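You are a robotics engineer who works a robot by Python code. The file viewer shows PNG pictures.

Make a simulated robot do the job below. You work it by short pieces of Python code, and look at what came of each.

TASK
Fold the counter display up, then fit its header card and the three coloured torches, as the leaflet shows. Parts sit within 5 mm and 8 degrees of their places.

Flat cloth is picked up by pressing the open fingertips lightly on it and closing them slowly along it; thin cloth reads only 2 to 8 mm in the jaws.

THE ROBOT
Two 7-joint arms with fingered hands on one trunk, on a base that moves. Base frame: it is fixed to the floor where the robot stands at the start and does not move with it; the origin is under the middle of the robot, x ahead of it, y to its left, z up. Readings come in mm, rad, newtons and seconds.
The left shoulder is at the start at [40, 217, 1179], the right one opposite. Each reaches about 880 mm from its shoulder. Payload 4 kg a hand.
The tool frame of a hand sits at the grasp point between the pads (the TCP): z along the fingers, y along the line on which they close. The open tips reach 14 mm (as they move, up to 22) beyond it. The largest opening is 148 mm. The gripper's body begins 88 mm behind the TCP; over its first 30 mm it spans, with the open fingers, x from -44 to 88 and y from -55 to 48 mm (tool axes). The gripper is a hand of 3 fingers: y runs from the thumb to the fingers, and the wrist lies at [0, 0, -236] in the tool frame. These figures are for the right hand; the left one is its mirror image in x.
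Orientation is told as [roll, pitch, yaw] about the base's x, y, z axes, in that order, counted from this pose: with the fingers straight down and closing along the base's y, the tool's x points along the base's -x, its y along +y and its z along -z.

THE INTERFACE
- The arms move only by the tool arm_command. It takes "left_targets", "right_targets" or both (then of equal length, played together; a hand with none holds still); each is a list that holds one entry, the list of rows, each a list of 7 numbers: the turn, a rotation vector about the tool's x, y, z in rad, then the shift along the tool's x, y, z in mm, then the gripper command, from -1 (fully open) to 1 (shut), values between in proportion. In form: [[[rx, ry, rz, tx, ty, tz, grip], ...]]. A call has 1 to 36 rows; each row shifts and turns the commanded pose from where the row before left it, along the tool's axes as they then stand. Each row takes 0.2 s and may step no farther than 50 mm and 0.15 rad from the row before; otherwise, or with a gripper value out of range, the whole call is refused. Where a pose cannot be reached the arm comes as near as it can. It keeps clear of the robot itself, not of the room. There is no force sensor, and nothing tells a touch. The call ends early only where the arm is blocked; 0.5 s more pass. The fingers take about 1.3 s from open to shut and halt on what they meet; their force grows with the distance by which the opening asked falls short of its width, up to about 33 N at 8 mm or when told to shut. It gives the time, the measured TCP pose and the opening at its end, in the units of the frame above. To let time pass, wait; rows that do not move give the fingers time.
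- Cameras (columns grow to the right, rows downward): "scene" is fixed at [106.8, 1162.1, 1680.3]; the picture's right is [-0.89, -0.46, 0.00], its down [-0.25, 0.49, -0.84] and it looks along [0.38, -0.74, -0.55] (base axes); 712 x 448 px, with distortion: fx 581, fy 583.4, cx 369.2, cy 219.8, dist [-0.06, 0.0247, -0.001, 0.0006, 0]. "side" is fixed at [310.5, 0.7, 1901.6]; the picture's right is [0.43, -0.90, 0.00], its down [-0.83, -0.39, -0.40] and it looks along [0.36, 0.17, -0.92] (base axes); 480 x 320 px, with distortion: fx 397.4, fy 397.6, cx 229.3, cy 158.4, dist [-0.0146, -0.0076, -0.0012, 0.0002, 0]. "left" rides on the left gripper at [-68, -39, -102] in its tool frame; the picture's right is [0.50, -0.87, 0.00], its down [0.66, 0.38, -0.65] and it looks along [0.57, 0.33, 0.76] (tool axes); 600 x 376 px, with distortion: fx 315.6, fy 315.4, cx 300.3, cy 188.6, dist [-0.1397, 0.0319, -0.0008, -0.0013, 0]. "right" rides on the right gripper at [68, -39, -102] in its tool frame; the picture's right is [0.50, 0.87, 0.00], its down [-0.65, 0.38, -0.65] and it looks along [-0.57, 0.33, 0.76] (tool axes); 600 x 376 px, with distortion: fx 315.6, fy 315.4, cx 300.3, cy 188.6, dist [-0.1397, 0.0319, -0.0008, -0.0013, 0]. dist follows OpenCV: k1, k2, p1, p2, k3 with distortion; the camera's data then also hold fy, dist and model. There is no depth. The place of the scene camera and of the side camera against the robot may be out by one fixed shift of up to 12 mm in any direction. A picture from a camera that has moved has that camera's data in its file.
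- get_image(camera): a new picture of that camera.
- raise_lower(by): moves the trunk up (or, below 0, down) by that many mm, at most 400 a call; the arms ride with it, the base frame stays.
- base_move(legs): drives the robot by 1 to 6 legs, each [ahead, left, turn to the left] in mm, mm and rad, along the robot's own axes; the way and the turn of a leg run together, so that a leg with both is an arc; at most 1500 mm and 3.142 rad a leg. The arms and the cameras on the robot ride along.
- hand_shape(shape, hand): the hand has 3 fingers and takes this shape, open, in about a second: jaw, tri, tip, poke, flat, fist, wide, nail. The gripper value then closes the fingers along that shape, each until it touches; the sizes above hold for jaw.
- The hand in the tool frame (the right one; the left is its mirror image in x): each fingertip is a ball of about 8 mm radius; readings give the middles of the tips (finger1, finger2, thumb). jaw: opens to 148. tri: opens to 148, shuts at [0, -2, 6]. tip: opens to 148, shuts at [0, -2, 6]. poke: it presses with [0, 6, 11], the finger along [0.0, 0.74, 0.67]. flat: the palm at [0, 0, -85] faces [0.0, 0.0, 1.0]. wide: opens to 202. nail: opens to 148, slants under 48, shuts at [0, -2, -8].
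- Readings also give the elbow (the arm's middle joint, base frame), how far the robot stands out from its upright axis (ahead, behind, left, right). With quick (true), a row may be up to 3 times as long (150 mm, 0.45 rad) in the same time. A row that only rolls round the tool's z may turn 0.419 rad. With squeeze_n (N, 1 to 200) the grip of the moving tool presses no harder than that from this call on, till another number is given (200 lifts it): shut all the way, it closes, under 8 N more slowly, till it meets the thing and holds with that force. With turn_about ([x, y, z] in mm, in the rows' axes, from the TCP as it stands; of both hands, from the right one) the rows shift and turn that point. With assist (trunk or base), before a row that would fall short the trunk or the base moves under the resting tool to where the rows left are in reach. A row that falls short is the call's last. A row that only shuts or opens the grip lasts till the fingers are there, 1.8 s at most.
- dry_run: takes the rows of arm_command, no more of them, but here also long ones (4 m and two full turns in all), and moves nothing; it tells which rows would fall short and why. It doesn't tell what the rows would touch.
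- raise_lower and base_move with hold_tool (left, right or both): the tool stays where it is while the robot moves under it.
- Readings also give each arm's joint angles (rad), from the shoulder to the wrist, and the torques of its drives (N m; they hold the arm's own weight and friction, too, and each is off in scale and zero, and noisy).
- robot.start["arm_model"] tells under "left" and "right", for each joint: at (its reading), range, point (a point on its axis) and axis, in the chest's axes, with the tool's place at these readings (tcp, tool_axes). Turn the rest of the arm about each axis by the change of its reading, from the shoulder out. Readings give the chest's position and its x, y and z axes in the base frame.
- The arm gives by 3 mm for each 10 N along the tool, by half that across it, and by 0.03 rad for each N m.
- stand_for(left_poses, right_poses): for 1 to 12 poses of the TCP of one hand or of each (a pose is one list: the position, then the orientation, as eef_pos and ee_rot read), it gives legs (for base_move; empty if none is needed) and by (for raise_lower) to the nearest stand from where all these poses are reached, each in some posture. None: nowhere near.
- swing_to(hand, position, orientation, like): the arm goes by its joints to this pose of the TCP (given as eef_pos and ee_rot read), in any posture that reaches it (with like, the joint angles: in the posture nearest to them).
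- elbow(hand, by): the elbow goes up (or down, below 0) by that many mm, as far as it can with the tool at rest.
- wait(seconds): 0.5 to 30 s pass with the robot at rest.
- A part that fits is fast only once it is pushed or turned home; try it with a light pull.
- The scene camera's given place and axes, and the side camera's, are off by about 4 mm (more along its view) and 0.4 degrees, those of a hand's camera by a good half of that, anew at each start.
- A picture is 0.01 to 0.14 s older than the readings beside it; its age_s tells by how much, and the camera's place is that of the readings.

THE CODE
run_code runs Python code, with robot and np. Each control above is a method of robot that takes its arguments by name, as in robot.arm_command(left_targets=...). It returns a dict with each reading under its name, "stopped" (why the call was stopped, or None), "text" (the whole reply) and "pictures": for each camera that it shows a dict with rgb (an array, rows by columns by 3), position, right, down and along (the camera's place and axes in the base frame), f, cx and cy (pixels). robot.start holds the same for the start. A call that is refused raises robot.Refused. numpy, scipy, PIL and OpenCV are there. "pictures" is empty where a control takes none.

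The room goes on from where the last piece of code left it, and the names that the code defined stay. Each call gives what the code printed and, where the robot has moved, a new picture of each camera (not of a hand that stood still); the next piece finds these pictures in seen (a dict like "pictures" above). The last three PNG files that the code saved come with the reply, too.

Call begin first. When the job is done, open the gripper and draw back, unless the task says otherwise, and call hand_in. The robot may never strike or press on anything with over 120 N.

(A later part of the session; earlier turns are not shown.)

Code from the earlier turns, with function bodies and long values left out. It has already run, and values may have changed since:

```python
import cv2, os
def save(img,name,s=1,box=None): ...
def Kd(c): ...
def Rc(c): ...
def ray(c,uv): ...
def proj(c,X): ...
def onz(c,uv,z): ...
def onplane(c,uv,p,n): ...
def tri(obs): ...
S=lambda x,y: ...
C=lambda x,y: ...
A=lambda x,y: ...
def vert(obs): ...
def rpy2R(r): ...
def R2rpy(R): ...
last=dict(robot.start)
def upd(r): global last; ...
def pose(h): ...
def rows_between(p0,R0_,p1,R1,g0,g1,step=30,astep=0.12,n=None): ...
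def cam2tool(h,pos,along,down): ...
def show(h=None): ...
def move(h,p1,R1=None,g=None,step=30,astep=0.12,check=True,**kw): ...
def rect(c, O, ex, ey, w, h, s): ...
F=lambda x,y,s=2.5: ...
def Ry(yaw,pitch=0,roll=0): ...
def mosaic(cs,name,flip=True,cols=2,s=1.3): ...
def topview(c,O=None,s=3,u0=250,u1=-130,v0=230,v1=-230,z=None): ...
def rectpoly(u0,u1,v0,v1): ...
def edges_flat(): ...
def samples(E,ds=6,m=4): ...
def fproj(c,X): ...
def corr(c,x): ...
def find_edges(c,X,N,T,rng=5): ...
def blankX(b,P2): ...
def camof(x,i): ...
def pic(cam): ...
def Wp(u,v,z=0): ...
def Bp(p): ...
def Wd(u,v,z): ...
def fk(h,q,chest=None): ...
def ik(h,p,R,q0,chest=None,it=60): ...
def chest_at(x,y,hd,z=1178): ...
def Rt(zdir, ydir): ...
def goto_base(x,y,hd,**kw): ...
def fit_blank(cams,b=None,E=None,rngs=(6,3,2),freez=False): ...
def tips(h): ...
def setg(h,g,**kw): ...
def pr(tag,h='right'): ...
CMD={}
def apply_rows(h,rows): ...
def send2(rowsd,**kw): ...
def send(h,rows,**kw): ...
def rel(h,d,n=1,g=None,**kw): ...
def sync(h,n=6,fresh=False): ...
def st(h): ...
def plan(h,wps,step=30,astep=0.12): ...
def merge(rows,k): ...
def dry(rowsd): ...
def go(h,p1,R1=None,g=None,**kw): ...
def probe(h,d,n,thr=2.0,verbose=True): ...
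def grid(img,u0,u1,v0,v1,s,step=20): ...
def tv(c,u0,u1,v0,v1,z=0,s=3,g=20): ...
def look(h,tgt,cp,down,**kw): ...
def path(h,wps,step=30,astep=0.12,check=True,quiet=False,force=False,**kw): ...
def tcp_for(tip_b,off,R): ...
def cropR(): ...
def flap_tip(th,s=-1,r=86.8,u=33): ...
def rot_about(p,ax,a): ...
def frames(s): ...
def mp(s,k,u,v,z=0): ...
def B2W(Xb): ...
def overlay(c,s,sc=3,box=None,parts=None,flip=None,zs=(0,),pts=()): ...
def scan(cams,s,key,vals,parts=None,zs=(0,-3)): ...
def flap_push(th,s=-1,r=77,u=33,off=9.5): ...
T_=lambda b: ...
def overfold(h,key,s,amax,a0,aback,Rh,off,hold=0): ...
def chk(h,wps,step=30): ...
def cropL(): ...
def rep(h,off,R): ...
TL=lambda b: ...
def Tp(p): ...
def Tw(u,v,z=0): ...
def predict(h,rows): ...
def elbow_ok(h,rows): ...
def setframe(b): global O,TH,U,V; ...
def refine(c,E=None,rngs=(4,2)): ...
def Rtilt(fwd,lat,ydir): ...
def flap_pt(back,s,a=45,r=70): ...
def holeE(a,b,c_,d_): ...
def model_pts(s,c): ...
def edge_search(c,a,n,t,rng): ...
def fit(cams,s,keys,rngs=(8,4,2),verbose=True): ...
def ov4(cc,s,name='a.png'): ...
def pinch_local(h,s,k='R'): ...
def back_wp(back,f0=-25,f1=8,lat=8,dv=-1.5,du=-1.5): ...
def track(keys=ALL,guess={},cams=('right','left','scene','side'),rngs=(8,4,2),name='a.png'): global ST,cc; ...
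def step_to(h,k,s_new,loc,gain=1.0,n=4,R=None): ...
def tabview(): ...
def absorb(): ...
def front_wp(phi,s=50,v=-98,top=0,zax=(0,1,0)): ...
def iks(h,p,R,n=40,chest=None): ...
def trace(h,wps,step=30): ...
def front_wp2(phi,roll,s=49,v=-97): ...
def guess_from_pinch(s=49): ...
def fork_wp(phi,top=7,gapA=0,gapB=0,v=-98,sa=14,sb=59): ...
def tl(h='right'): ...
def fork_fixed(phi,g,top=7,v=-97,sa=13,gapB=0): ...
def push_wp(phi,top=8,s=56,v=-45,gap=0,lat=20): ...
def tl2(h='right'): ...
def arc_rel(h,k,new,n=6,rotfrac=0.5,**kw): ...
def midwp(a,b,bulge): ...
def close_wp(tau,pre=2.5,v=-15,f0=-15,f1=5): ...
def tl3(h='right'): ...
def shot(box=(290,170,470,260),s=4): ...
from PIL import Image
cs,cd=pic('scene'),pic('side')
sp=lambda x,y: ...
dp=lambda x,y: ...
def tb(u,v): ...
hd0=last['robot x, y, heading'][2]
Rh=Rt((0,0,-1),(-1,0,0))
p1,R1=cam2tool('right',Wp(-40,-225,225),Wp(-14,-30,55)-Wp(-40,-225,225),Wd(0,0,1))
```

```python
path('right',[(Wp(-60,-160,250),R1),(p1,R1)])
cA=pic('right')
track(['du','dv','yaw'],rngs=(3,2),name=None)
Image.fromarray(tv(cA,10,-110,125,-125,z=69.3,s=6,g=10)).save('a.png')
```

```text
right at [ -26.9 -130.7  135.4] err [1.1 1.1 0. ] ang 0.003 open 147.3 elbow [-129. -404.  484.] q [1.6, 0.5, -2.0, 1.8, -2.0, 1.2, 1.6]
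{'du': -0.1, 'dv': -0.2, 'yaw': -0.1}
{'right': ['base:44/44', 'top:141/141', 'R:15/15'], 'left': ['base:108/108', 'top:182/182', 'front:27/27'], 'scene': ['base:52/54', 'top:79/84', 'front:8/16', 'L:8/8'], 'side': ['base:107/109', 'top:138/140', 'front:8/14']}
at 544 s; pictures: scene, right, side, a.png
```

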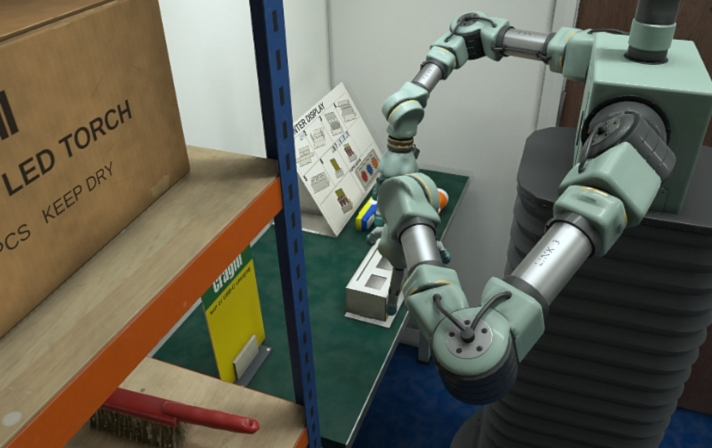

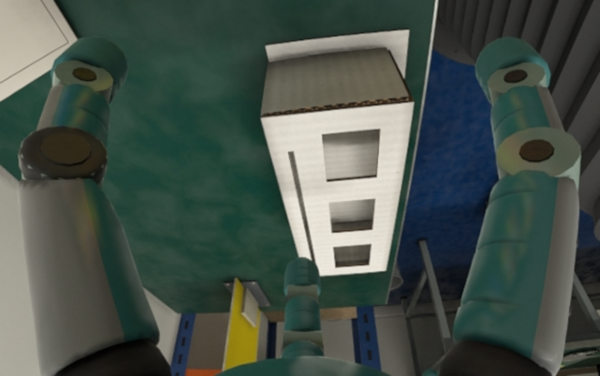

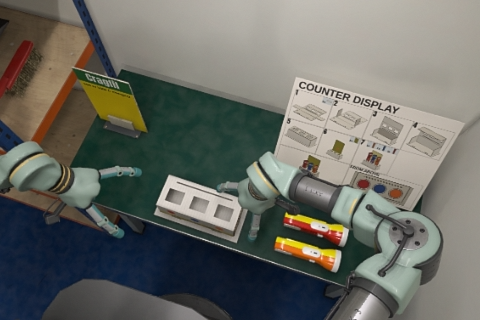

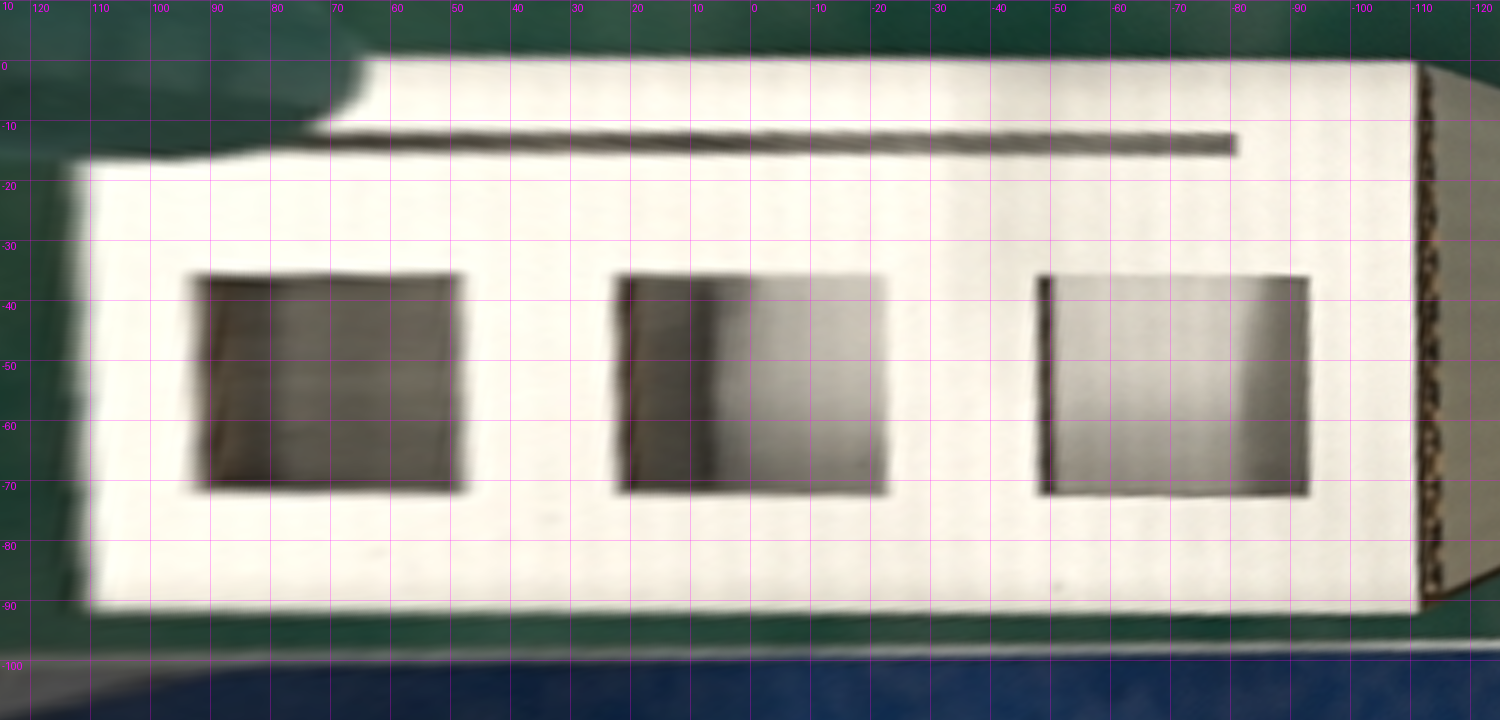

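```python
absorb()
go('right',p1+Wd(-25,-90,10),R1)
path('left',[(Wp(-100,120,320),None),(Wp(20,100,335),Rh)],force=True)
st('left');print(last['left_elbow'],Tp(last['left_elbow']))
path('left',[(Wp(110,170,335),Rh),(Wp(125,300,335),Rh)])
cB=pic('left')
```

```text
frame: table coords [  0.  -23.9   0. ] yaw -0.76
right at [ -54.8 -222.5  146.3] err [-1.9 -0.8  0.9] ang 0.001 open 147.3 elbow [-180. -483.  503.] q [1.6, 0.8, -2.1, 1.9, -2.0, 1.2, 1.5]
left at [ 21.1  99.7 335. ] err [ 1.1 -0.3 -0. ] ang 0.002 open 147.1 elbow [-148.  326.  552.] q [1.7, 0.5, -1.6, 1.6, -2.1, 2.0, 0.4]
left at [ 21.1  99.7 335. ] err [ 1.1 -0.3 -0. ] ang 0.002 open 147.1 elbow [-148.  326.  552.] q [1.7, 0.5, -1.6, 1.6, -2.1, 2.0, 0.4]
[436.9, 523.3, 1353.5] [-143.46  304.49  551.5 ]
left at [126.7 301.2 336.1] err [1.7 1.2 1.1] ang 0.003 open 147.1 elbow [-154.  344.  558.] q [1.8, 0.5, -1.7, 0.8, -2.0, 2.0, -0.4]
at 553 s; pictures: scene, right, left, side
```

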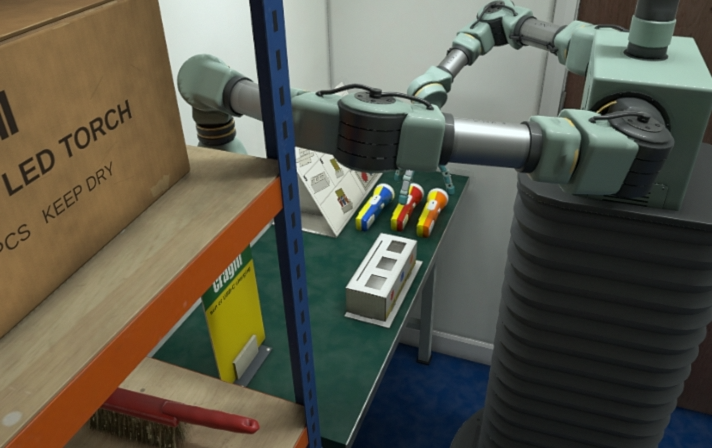

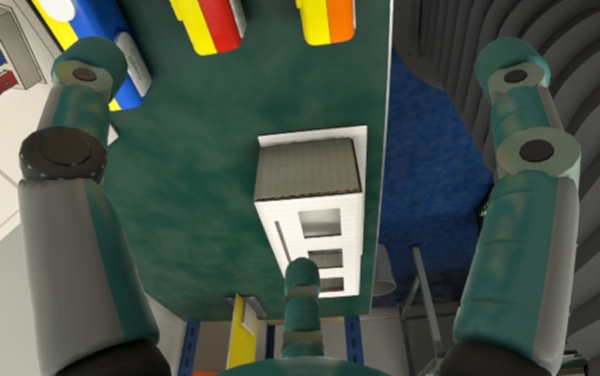

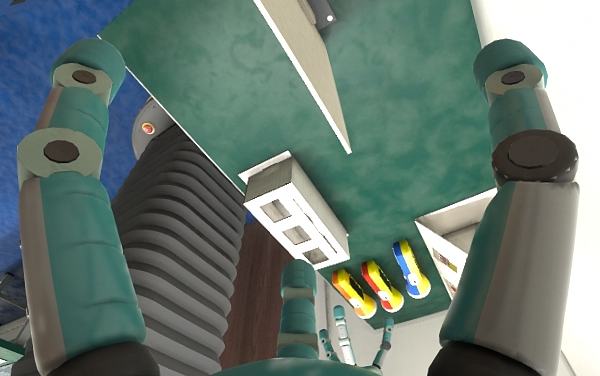

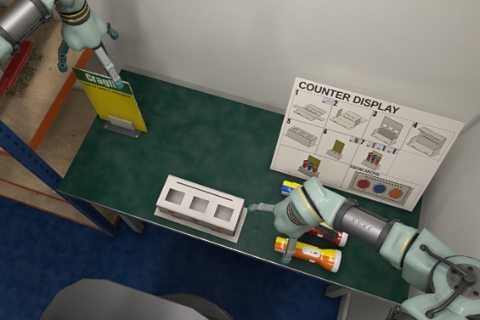

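```python
cd=pic('side');cR=pic('right')
save(cB['rgb'],'a.png',6,(240,0,380,170))
save(cA['rgb'],'b.png',8,(205,265,295,376))
Image.fromarray(tv(cB,150,110,420,230,z=262,s=8,g=10)).save('c.png')
```

```text
at 553 s; pictures: a.png, b.png, c.png
```

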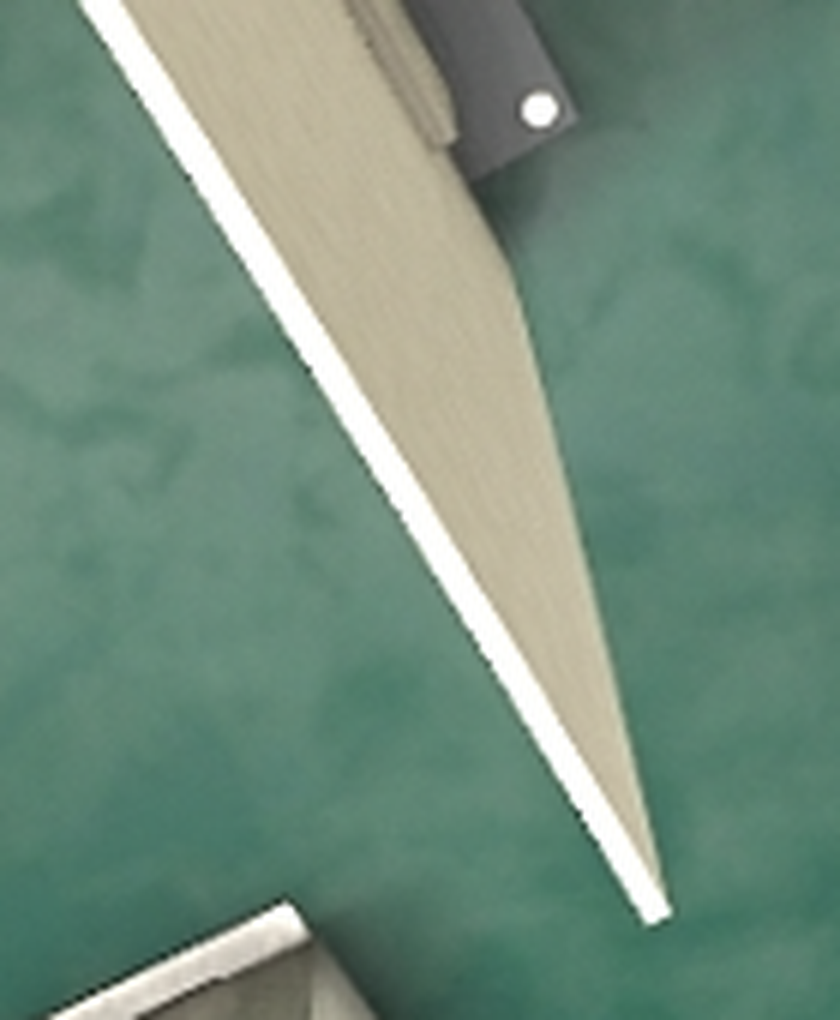

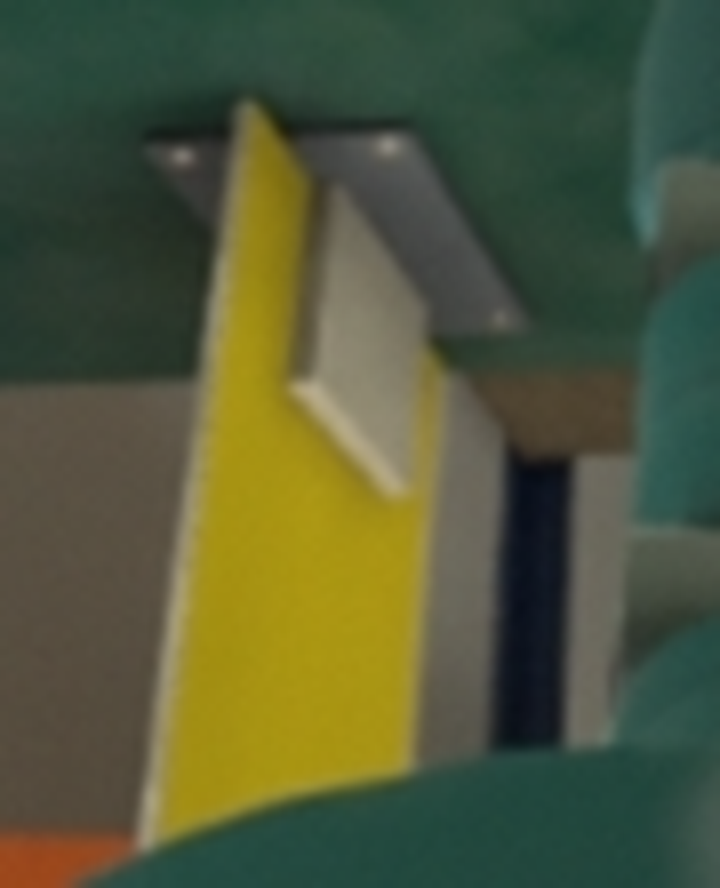

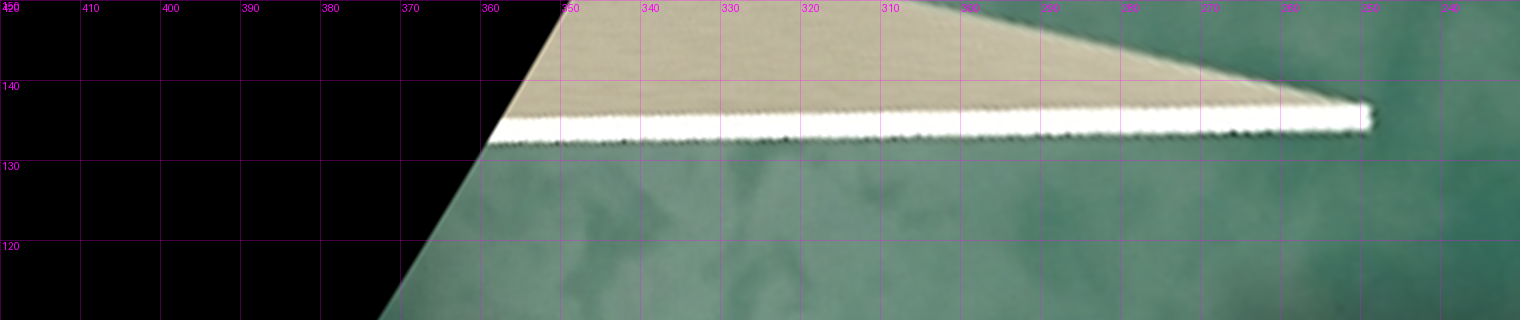

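```python
go('left',Wp(130,328,300),Rh)
cC=pic('left')
bp=lambda x,y:((x+.5)/6-.5+240,(y+.5)/6-.5+0)
X,e=tri([(cB,bp(648,925)),(cd,dp(1348,292))]);print(Bp(X),e)
X,e=tri([(cB,bp(513,275)),(cd,dp(1538,770)),(cs,sp(482,655))]);print('BR',Bp(X),e)
Image.fromarray(np.vstack([tv(c,150,110,420,230,z=z,s=8,g=10) for z in (262,258) for c in (cB,cC)])).save('c.png')
```

```text
left at [129.4 330.5 302.4] err [-0.6  2.5  2.4] ang 0.003 open 147.1 elbow [-154.  354.  540.] q [1.7, 0.5, -1.7, 0.8, -2.0, 1.9, -0.4]
[133.17 247.14 259.32] [0.4, 0.4]
BR [132.12 246.89  -1.47] [1.8, 2.0, 2.6]
at 554 s; pictures: scene, left, side, c.png
```

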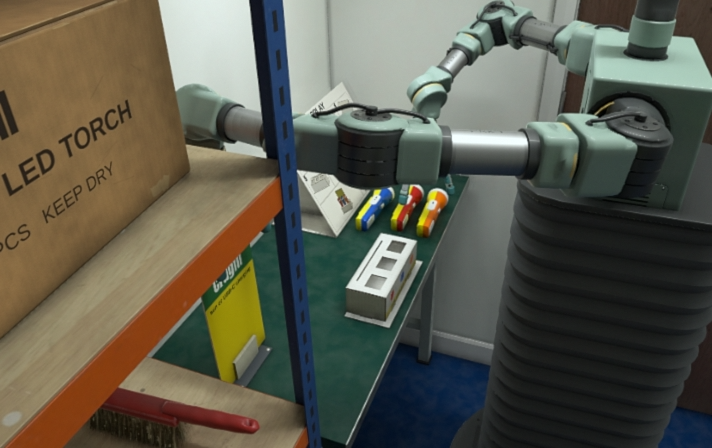

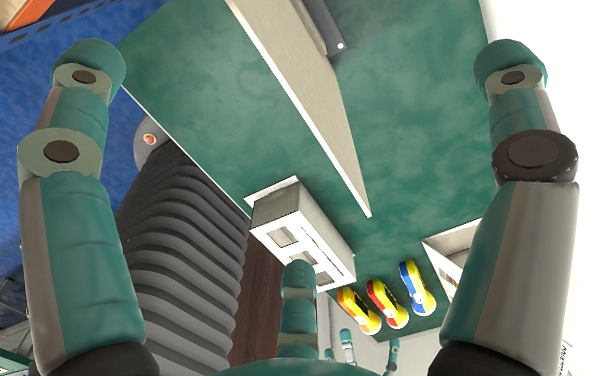

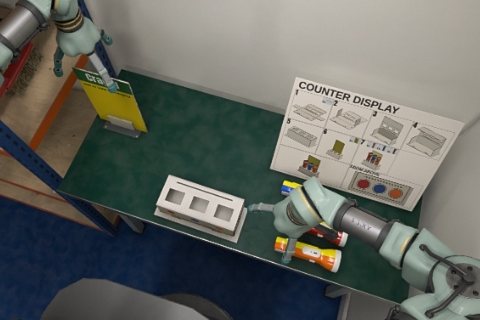

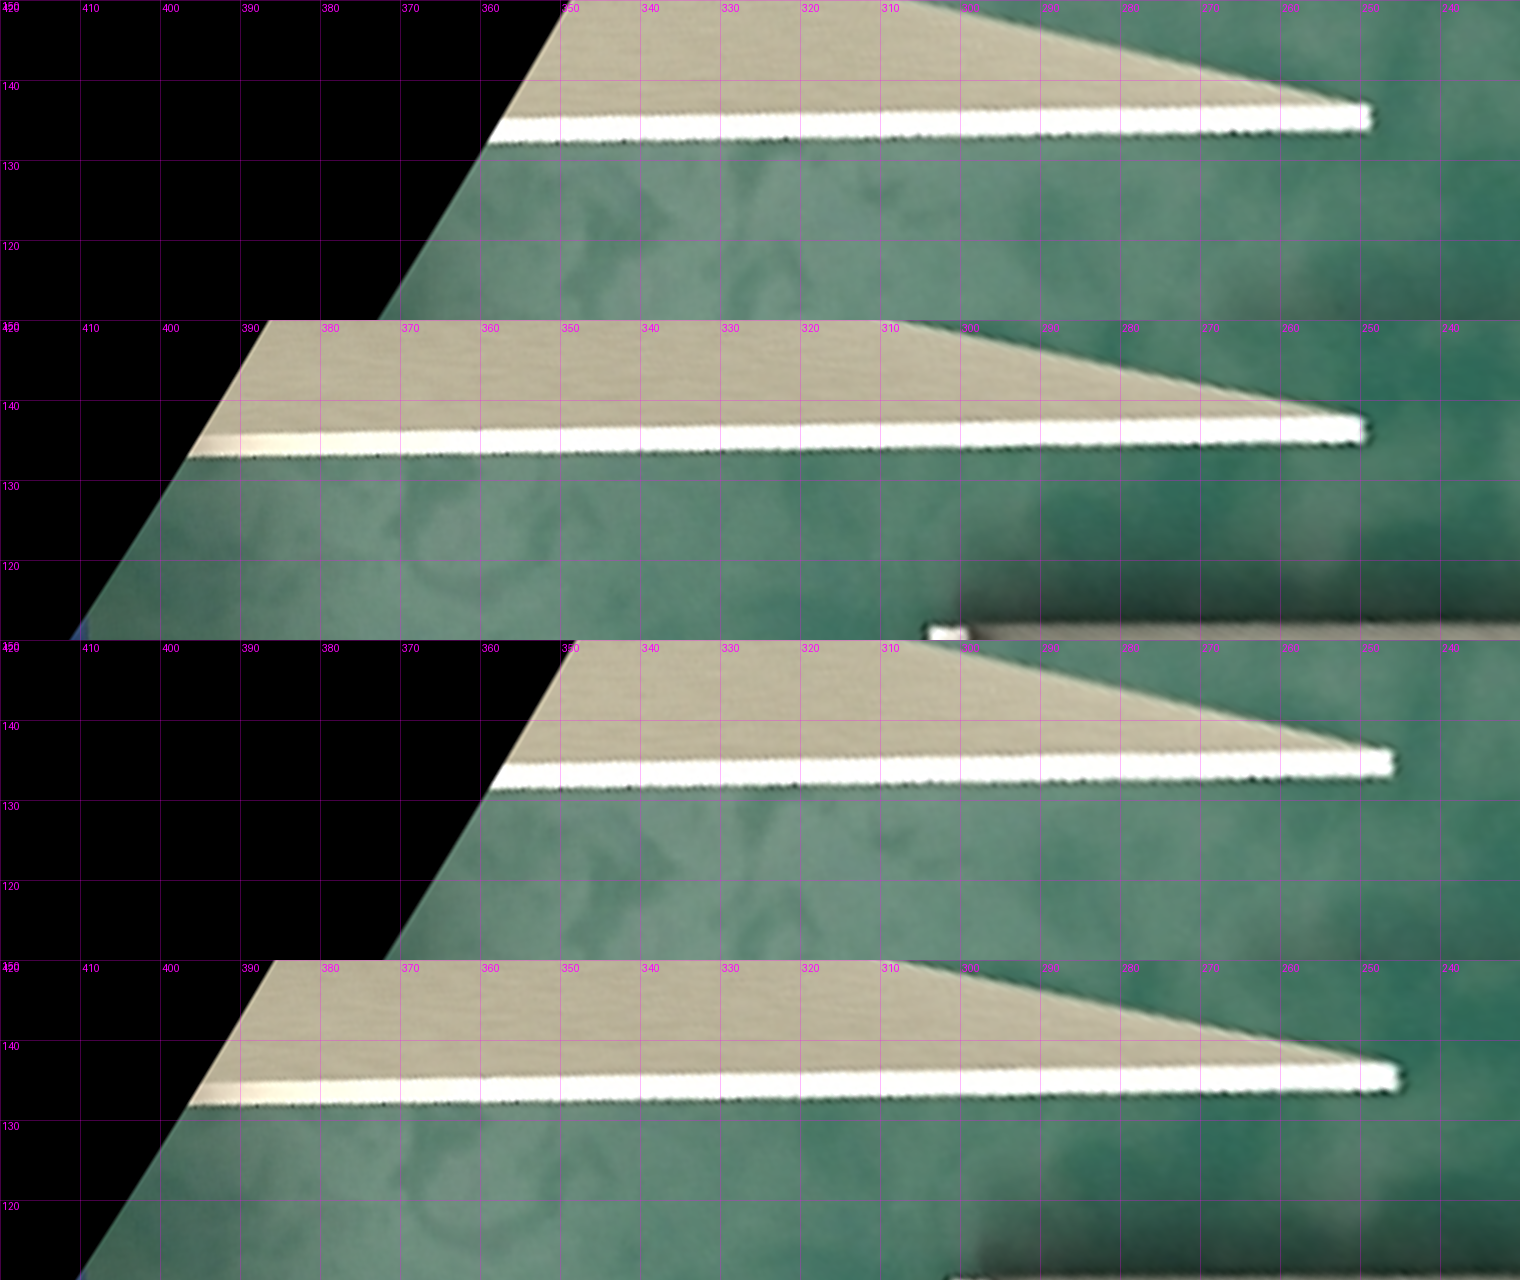

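```python
a=np.radians(0.76);Rc_=Rt((0,0,-1),(-np.cos(a),-np.sin(a),0))
go('left',Wp(131.5,325.5,275),Rc_,g=0.3,step=10)
go('left',Wp(131.5,325.5,243),Rc_,step=10)
setg('left',0.72);st('left');print([Bp(t).round(1) for t in tips('left')])
cC=pic('left');save(cC['rgb'],'a.png',2)
Image.fromarray(tv(cC,150,110,420,230,z=260,s=8,g=10)).save('c.png')
```

```text
left at [130.9 326.8 276. ] err [-0.6  1.3  1. ] ang 0.003 open 95.0 elbow [-151.  349.  522.] q [1.6, 0.5, -1.7, 0.7, -2.0, 1.8, -0.4]
left at [131.8 326.1 244. ] err [0.3 0.6 1. ] ang 0.003 open 51.0 elbow [-151.  349.  504.] q [1.6, 0.5, -1.7, 0.7, -2.0, 1.8, -0.4]
left at [131.6 326.3 243.9] err [0.1 0.8 0.9] ang 0.003 open 20.3 elbow [-151.  349.  504.] q [1.6, 0.5, -1.7, 0.8, -2.0, 1.8, -0.4]
[array([-480.5,  180.7, -564.2]), array([-483.1,  149.6, -564.5]), array([-455. ,  162.4, -563.8])]
at 557 s; pictures: scene, left, side, a.png, c.png
```

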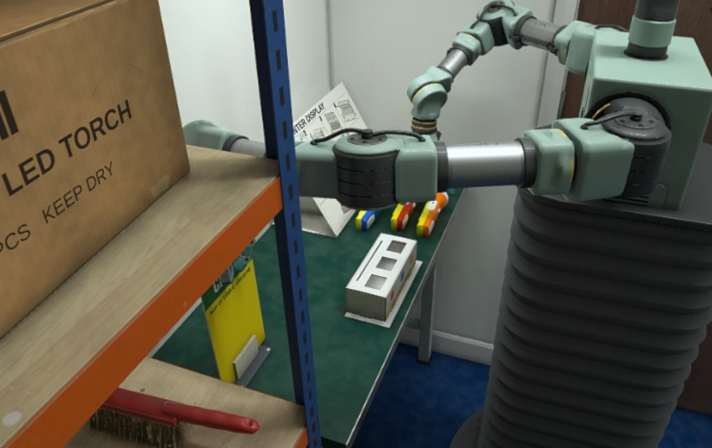

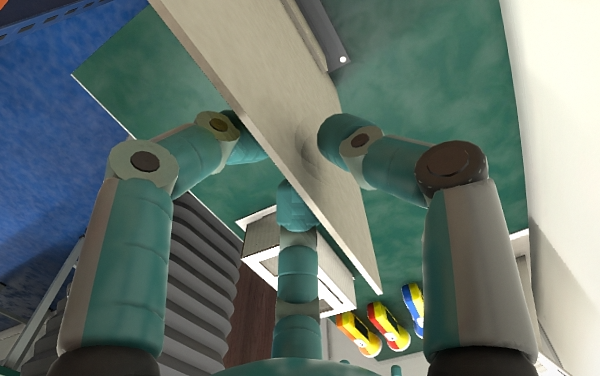

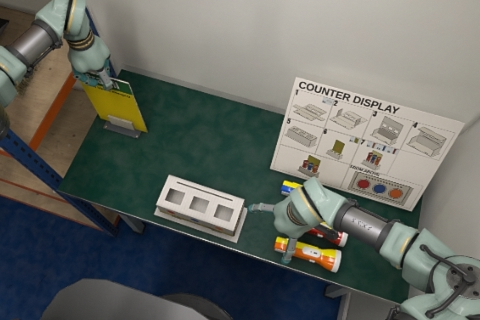

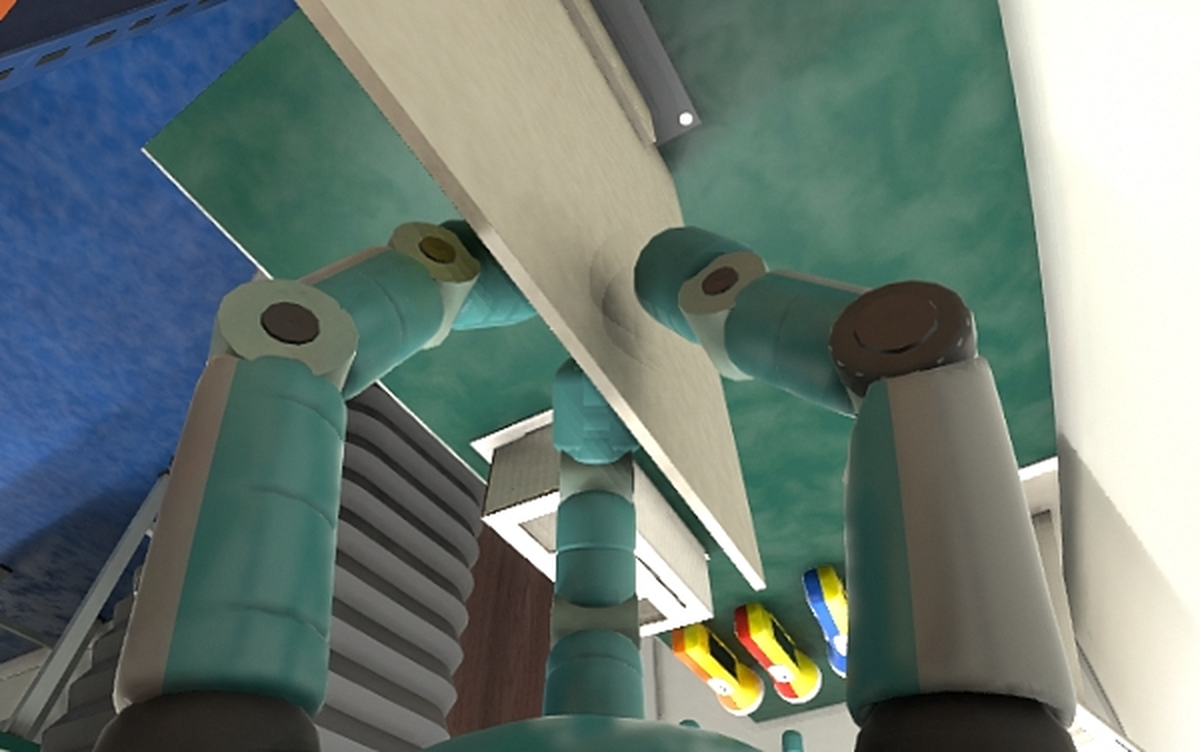

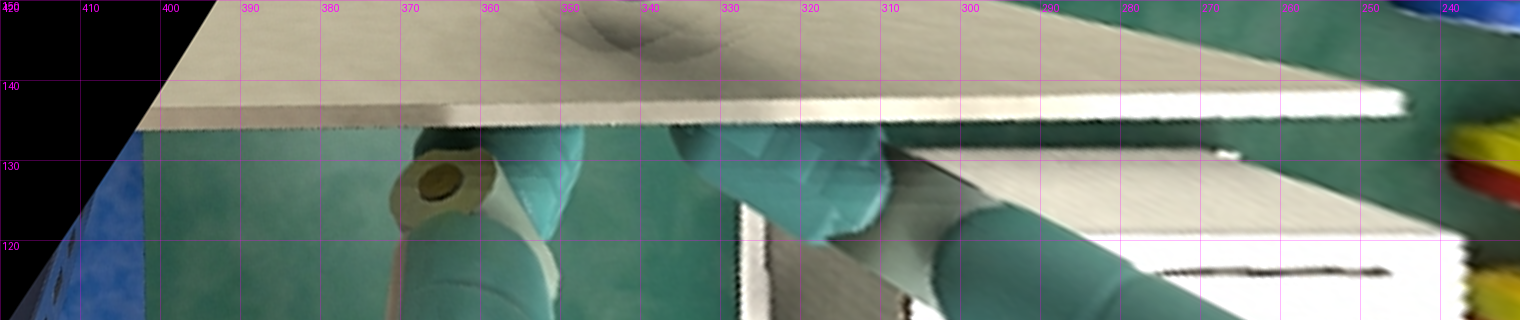

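```python
setg('left',0.88)
setg('left',1,squeeze_n=20);st('left');print(np.round(tips('left'),1),last['left_joint torques'])
c1=pic('left')
rel('left',(0,0,15),5);st('left');print(last['left_joint torques'])
c2=pic('left')
Image.fromarray(np.hstack([c1['rgb'],c2['rgb']])).save('a.png')
```

```text
left at [131.7 326.2 243.8] err [0.2 0.7 0.8] ang 0.003 open 8.6 elbow [-151.  349.  504.] q [1.6, 0.5, -1.7, 0.8, -2.0, 1.8, -0.4]
[[127.2 332.3 240. ]
 [127.2 321.8 240.9]
 [140.6 326.  239.5]] [20.18, 0.17, 4.27, -0.26, -0.04, -0.06, 0.02]
left at [133.5 326.2 259.6] err [2.  0.7 1.6] ang 0.003 open 8.6 elbow [-151.  350.  512.] q [1.6, 0.5, -1.7, 0.7, -2.0, 1.8, -0.4]
[20.49, 0.0, 4.36, -0.05, 0.0, -0.06, 0.03]
at 561 s; pictures: scene, left, side, a.png
```

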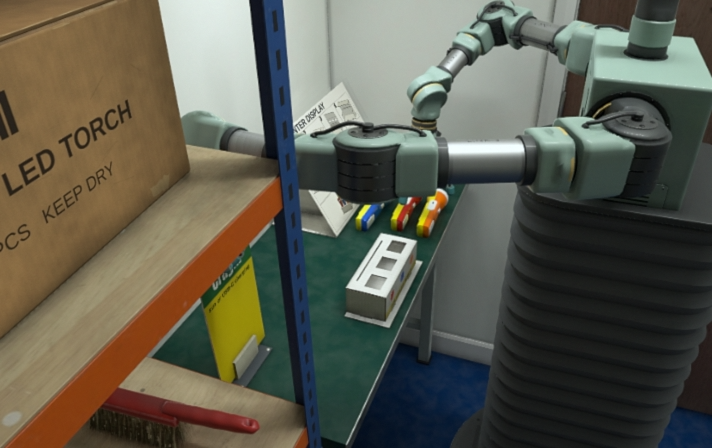

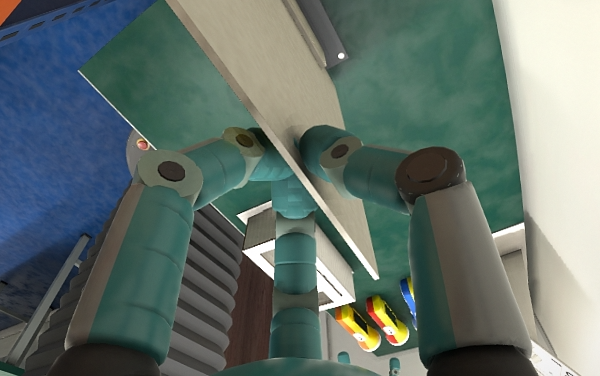

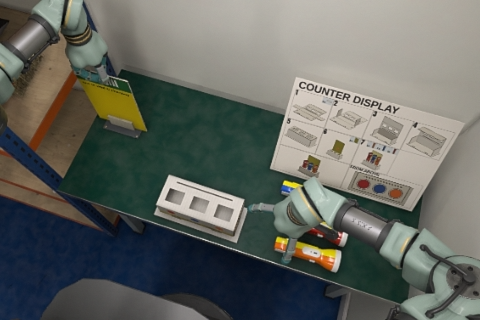

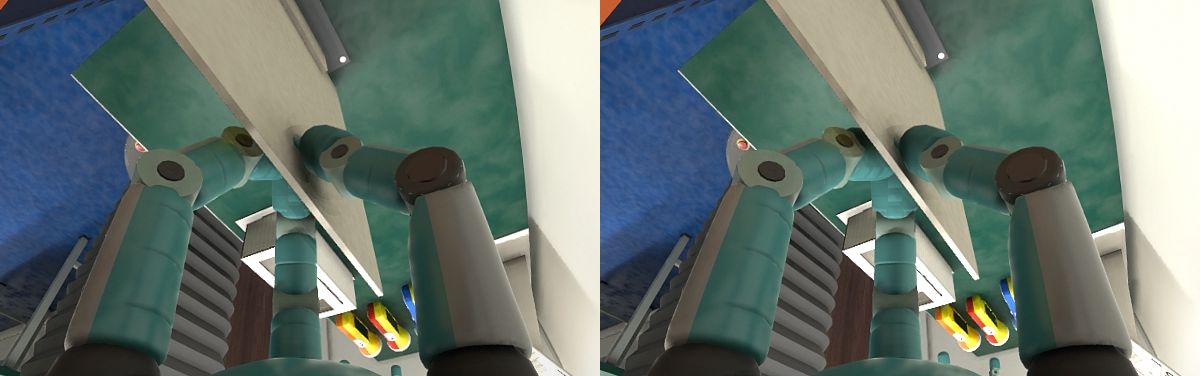

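```python
Image.fromarray(np.vstack([tv(c1,150,110,420,230,z=261.5,s=8,g=10),tv(c2,150,110,420,230,z=261.5,s=8,g=10)])).save('c.png')
cs2=pic('scene');cd2=pic('side')
Image.fromarray(np.hstack([cv2.resize(c['rgb'][230:400,185:295],None,fx=6,fy=6,interpolation=cv2.INTER_CUBIC) for c in (cs,cs2)])).save('a.png')
print(last['text'] if 'text' in last else '')
```

```text
time: 561.3
left_eef_pos: [716.6, 553.7, 1061.6]
left_ee_rot: [0.0, -0.001, 1.69]
left_opening: 8.6
left_shape: jaw
left_fingertips: [[-6.1, 4.4, 3.8], [4.4, 4.5, 2.9], [0.3, -8.9, 4.3]]
left_joint angles: [1.607, 0.517, -1.717, 0.749, -2.025, 1.815, -0.372]
left_joint torques: [20.49, 0.0, 4.36, -0.05, 0.0, -0.06, 0.03]
left_elbow: [431.0, 546.7, 1313.7]
right_eef_pos: [589.3, -12.5, 948.4]
right_ee_rot: [0.071, -0.124, 1.021]
right_opening: 147.3
right_shape: jaw
right_fingertips: [[70.4, 41.1, 5.5], [-71.0, 41.3, 6.0], [-0.3, -81.3, 6.3]]
right_joint angles: [1.609, 0.792, -2.053, 1.95, -2.011, 1.171, 1.541]
right_joint torques: [15.42, -0.18, 5.1, -0.07, 0.13, -0.15, 0.06]
right_elbow: [495.8, -284.7, 1303.3]
left joints allow a turn about the tool's z of: [2.618, -3.491]
trunk travel left (down, up): [-477.0, 28.0]
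robot x, y, heading: [115.1, 125.0, 0.147]
stands out: [718.0, 276.0, 437.0, 534.0]
chest position: [121.4, 124.0, 1306.0]
chest axes: [[0.9892, 0.1462, -0.0052], [-0.1462, 0.9892, 0.0], [0.0051, 0.0008, 1.0]]
at 561 s; pictures: c.png, a.png
```

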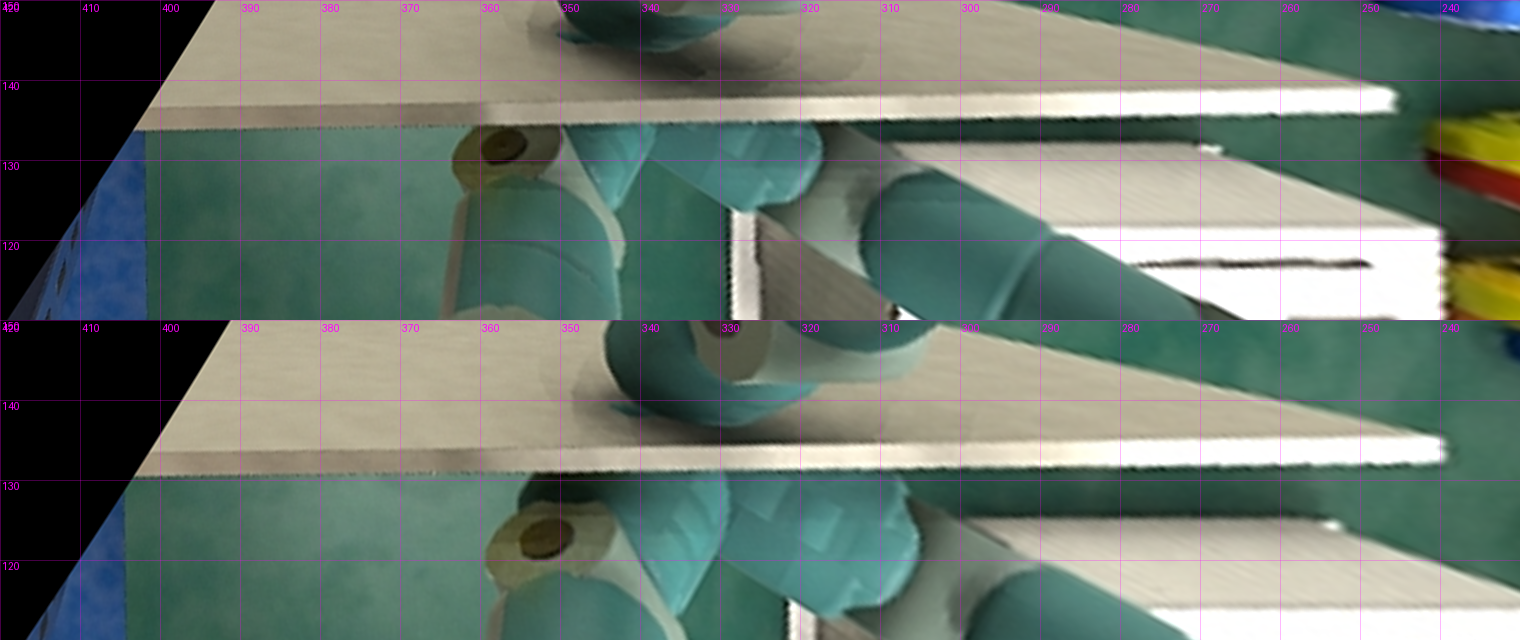

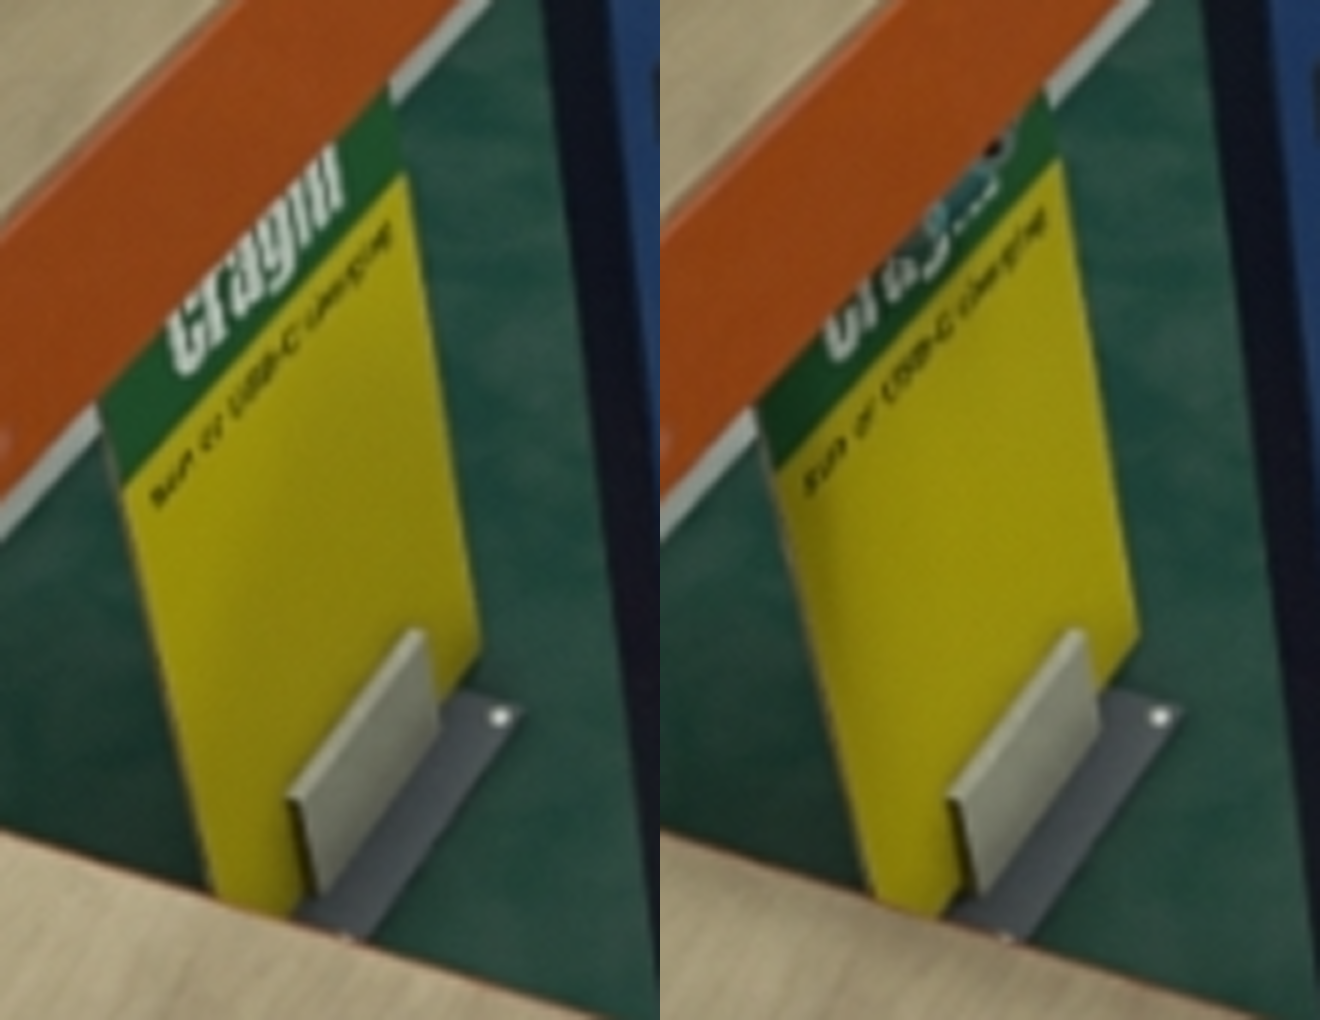

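```python
rel('left',(0,0,-6),2)
setg('left',0.7,squeeze_n=200)
go('left',Wp(133,325.5,239),Rc_,step=8)
c0=pic('left')
setg('left',1,squeeze_n=200);upd(robot.wait(seconds=1));st('left');print(last['left_fingertips'],last['left_joint torques'])
c1=pic('left')
ims=[c0['rgb'],c1['rgb']]
for i in range(2):
    rel('left',(0,0,6),3);st('left');print(last['left_fingertips'],last['left_joint torques'])
    c2=pic('left');ims.append(c2['rgb'])
Image.fromarray(np.vstack([np.hstack(ims[:2]),np.hstack(ims[2:])])).save('a.png')
```

```text
left at [132.9 324.7 239.2] err [-0.1 -0.8  0.2] ang 0.003 open 21.9 elbow [-152.  346.  502.] q [1.6, 0.5, -1.7, 0.7, -2.0, 1.8, -0.4]
left at [132.6 324.7 239.1] err [-0.4 -0.8  0.1] ang 0.004 open 3.4 elbow [-151.  344.  500.] q [1.6, 0.5, -1.7, 0.7, -2.0, 1.8, -0.4]
[[-3.9, 3.9, 5.0], [5.5, 4.5, 4.5], [0.5, -7.8, 5.2]] [20.71, 0.02, 4.03, -0.74, -0.02, -0.16, -0.01]
left at [132.1 326.9 245.2] err [-0.9  1.4  0.2] ang 0.004 open 3.4 elbow [-153.  346.  507.] q [1.6, 0.5, -1.7, 0.7, -2.0, 1.8, -0.4]
[[-3.9, 3.9, 5.0], [5.5, 4.5, 4.5], [0.5, -7.8, 5.2]] [20.62, -0.31, 3.73, -0.4, 0.15, -0.09, 0.01]
left at [132.1 325.8 251.4] err [-0.9  0.3  0.4] ang 0.004 open 3.4 elbow [-152.  344.  508.] q [1.6, 0.5, -1.7, 0.7, -2.0, 1.8, -0.4]
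[[-3.9, 3.9, 5.0], [5.5, 4.5, 4.5], [0.5, -7.8, 5.2]] [20.94, 0.06, 4.29, -0.69, 0.06, -0.07, 0.02]
at 569 s; pictures: scene, left, side, a.png
```

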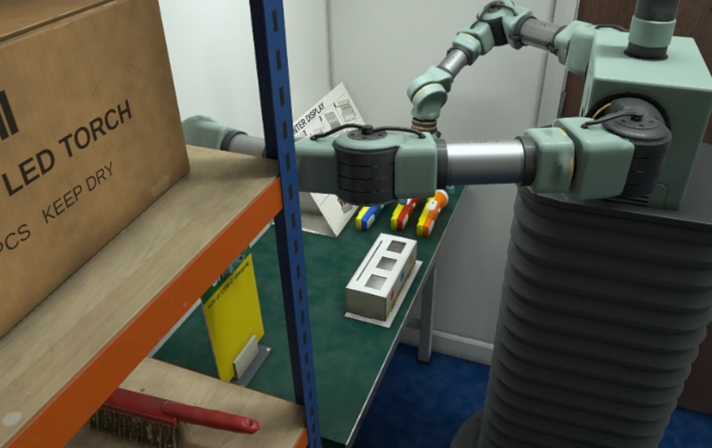

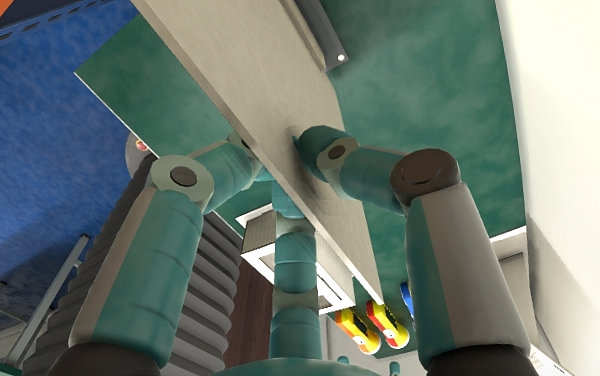

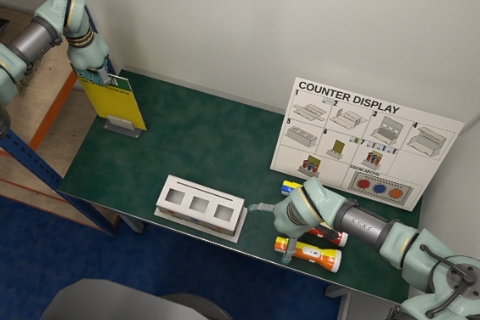

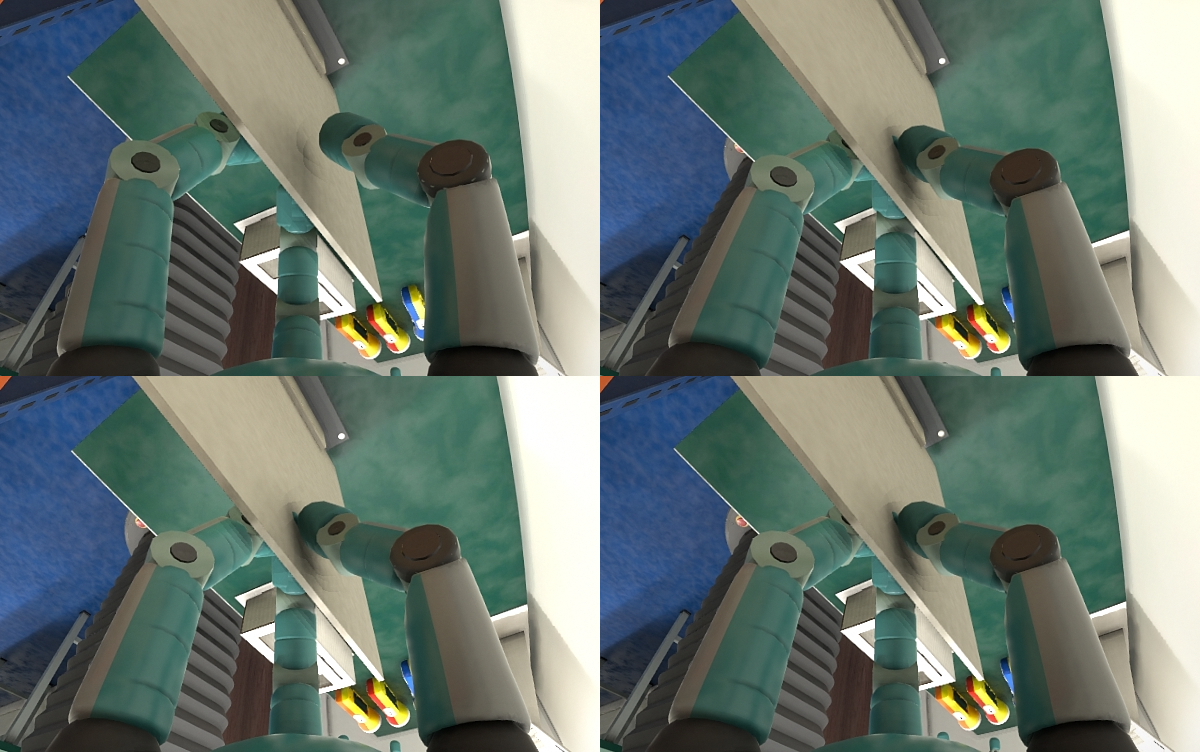

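```python
ims=[]
for i in range(2):
    rel('left',(0,0,22),5);st('left');print(last['left_fingertips'],last['left_joint torques'])
    c2=pic('left');ims.append(c2['rgb'])
rel('left',(0,0,40),5);st('left');c2=pic('left');ims.append(c2['rgb'])
ims.append(pic('right')['rgb'])
Image.fromarray(np.vstack([np.hstack(ims[:2]),np.hstack(ims[2:])])).save('a.png')
```

```text
left at [134.  325.6 273.3] err [1.  0.1 0.3] ang 0.004 open 3.4 elbow [-152.  342.  520.] q [1.6, 0.5, -1.7, 0.7, -2.0, 1.8, -0.4]
[[-3.9, 3.9, 5.0], [5.5, 4.5, 4.5], [0.5, -7.8, 5.2]] [20.47, -1.04, 3.97, -0.45, 0.05, -0.02, 0.0]
left at [134.3 325.7 294.2] err [ 1.3  0.2 -0.8] ang 0.003 open 3.4 elbow [-152.  346.  534.] q [1.7, 0.5, -1.7, 0.7, -2.0, 1.9, -0.4]
[[-3.9, 4.8, 5.2], [5.5, 4.5, 4.5], [0.5, -7.8, 5.2]] [19.93, -0.92, 4.1, -0.87, 0.07, 0.08, -0.02]
left at [134.2 326.1 335.6] err [1.2 0.6 0.6] ang 0.003 open 3.4 elbow [-150.  337.  560.] q [1.7, 0.5, -1.8, 0.7, -2.0, 2.0, -0.5]
at 574 s; pictures: scene, left, side, a.png
```

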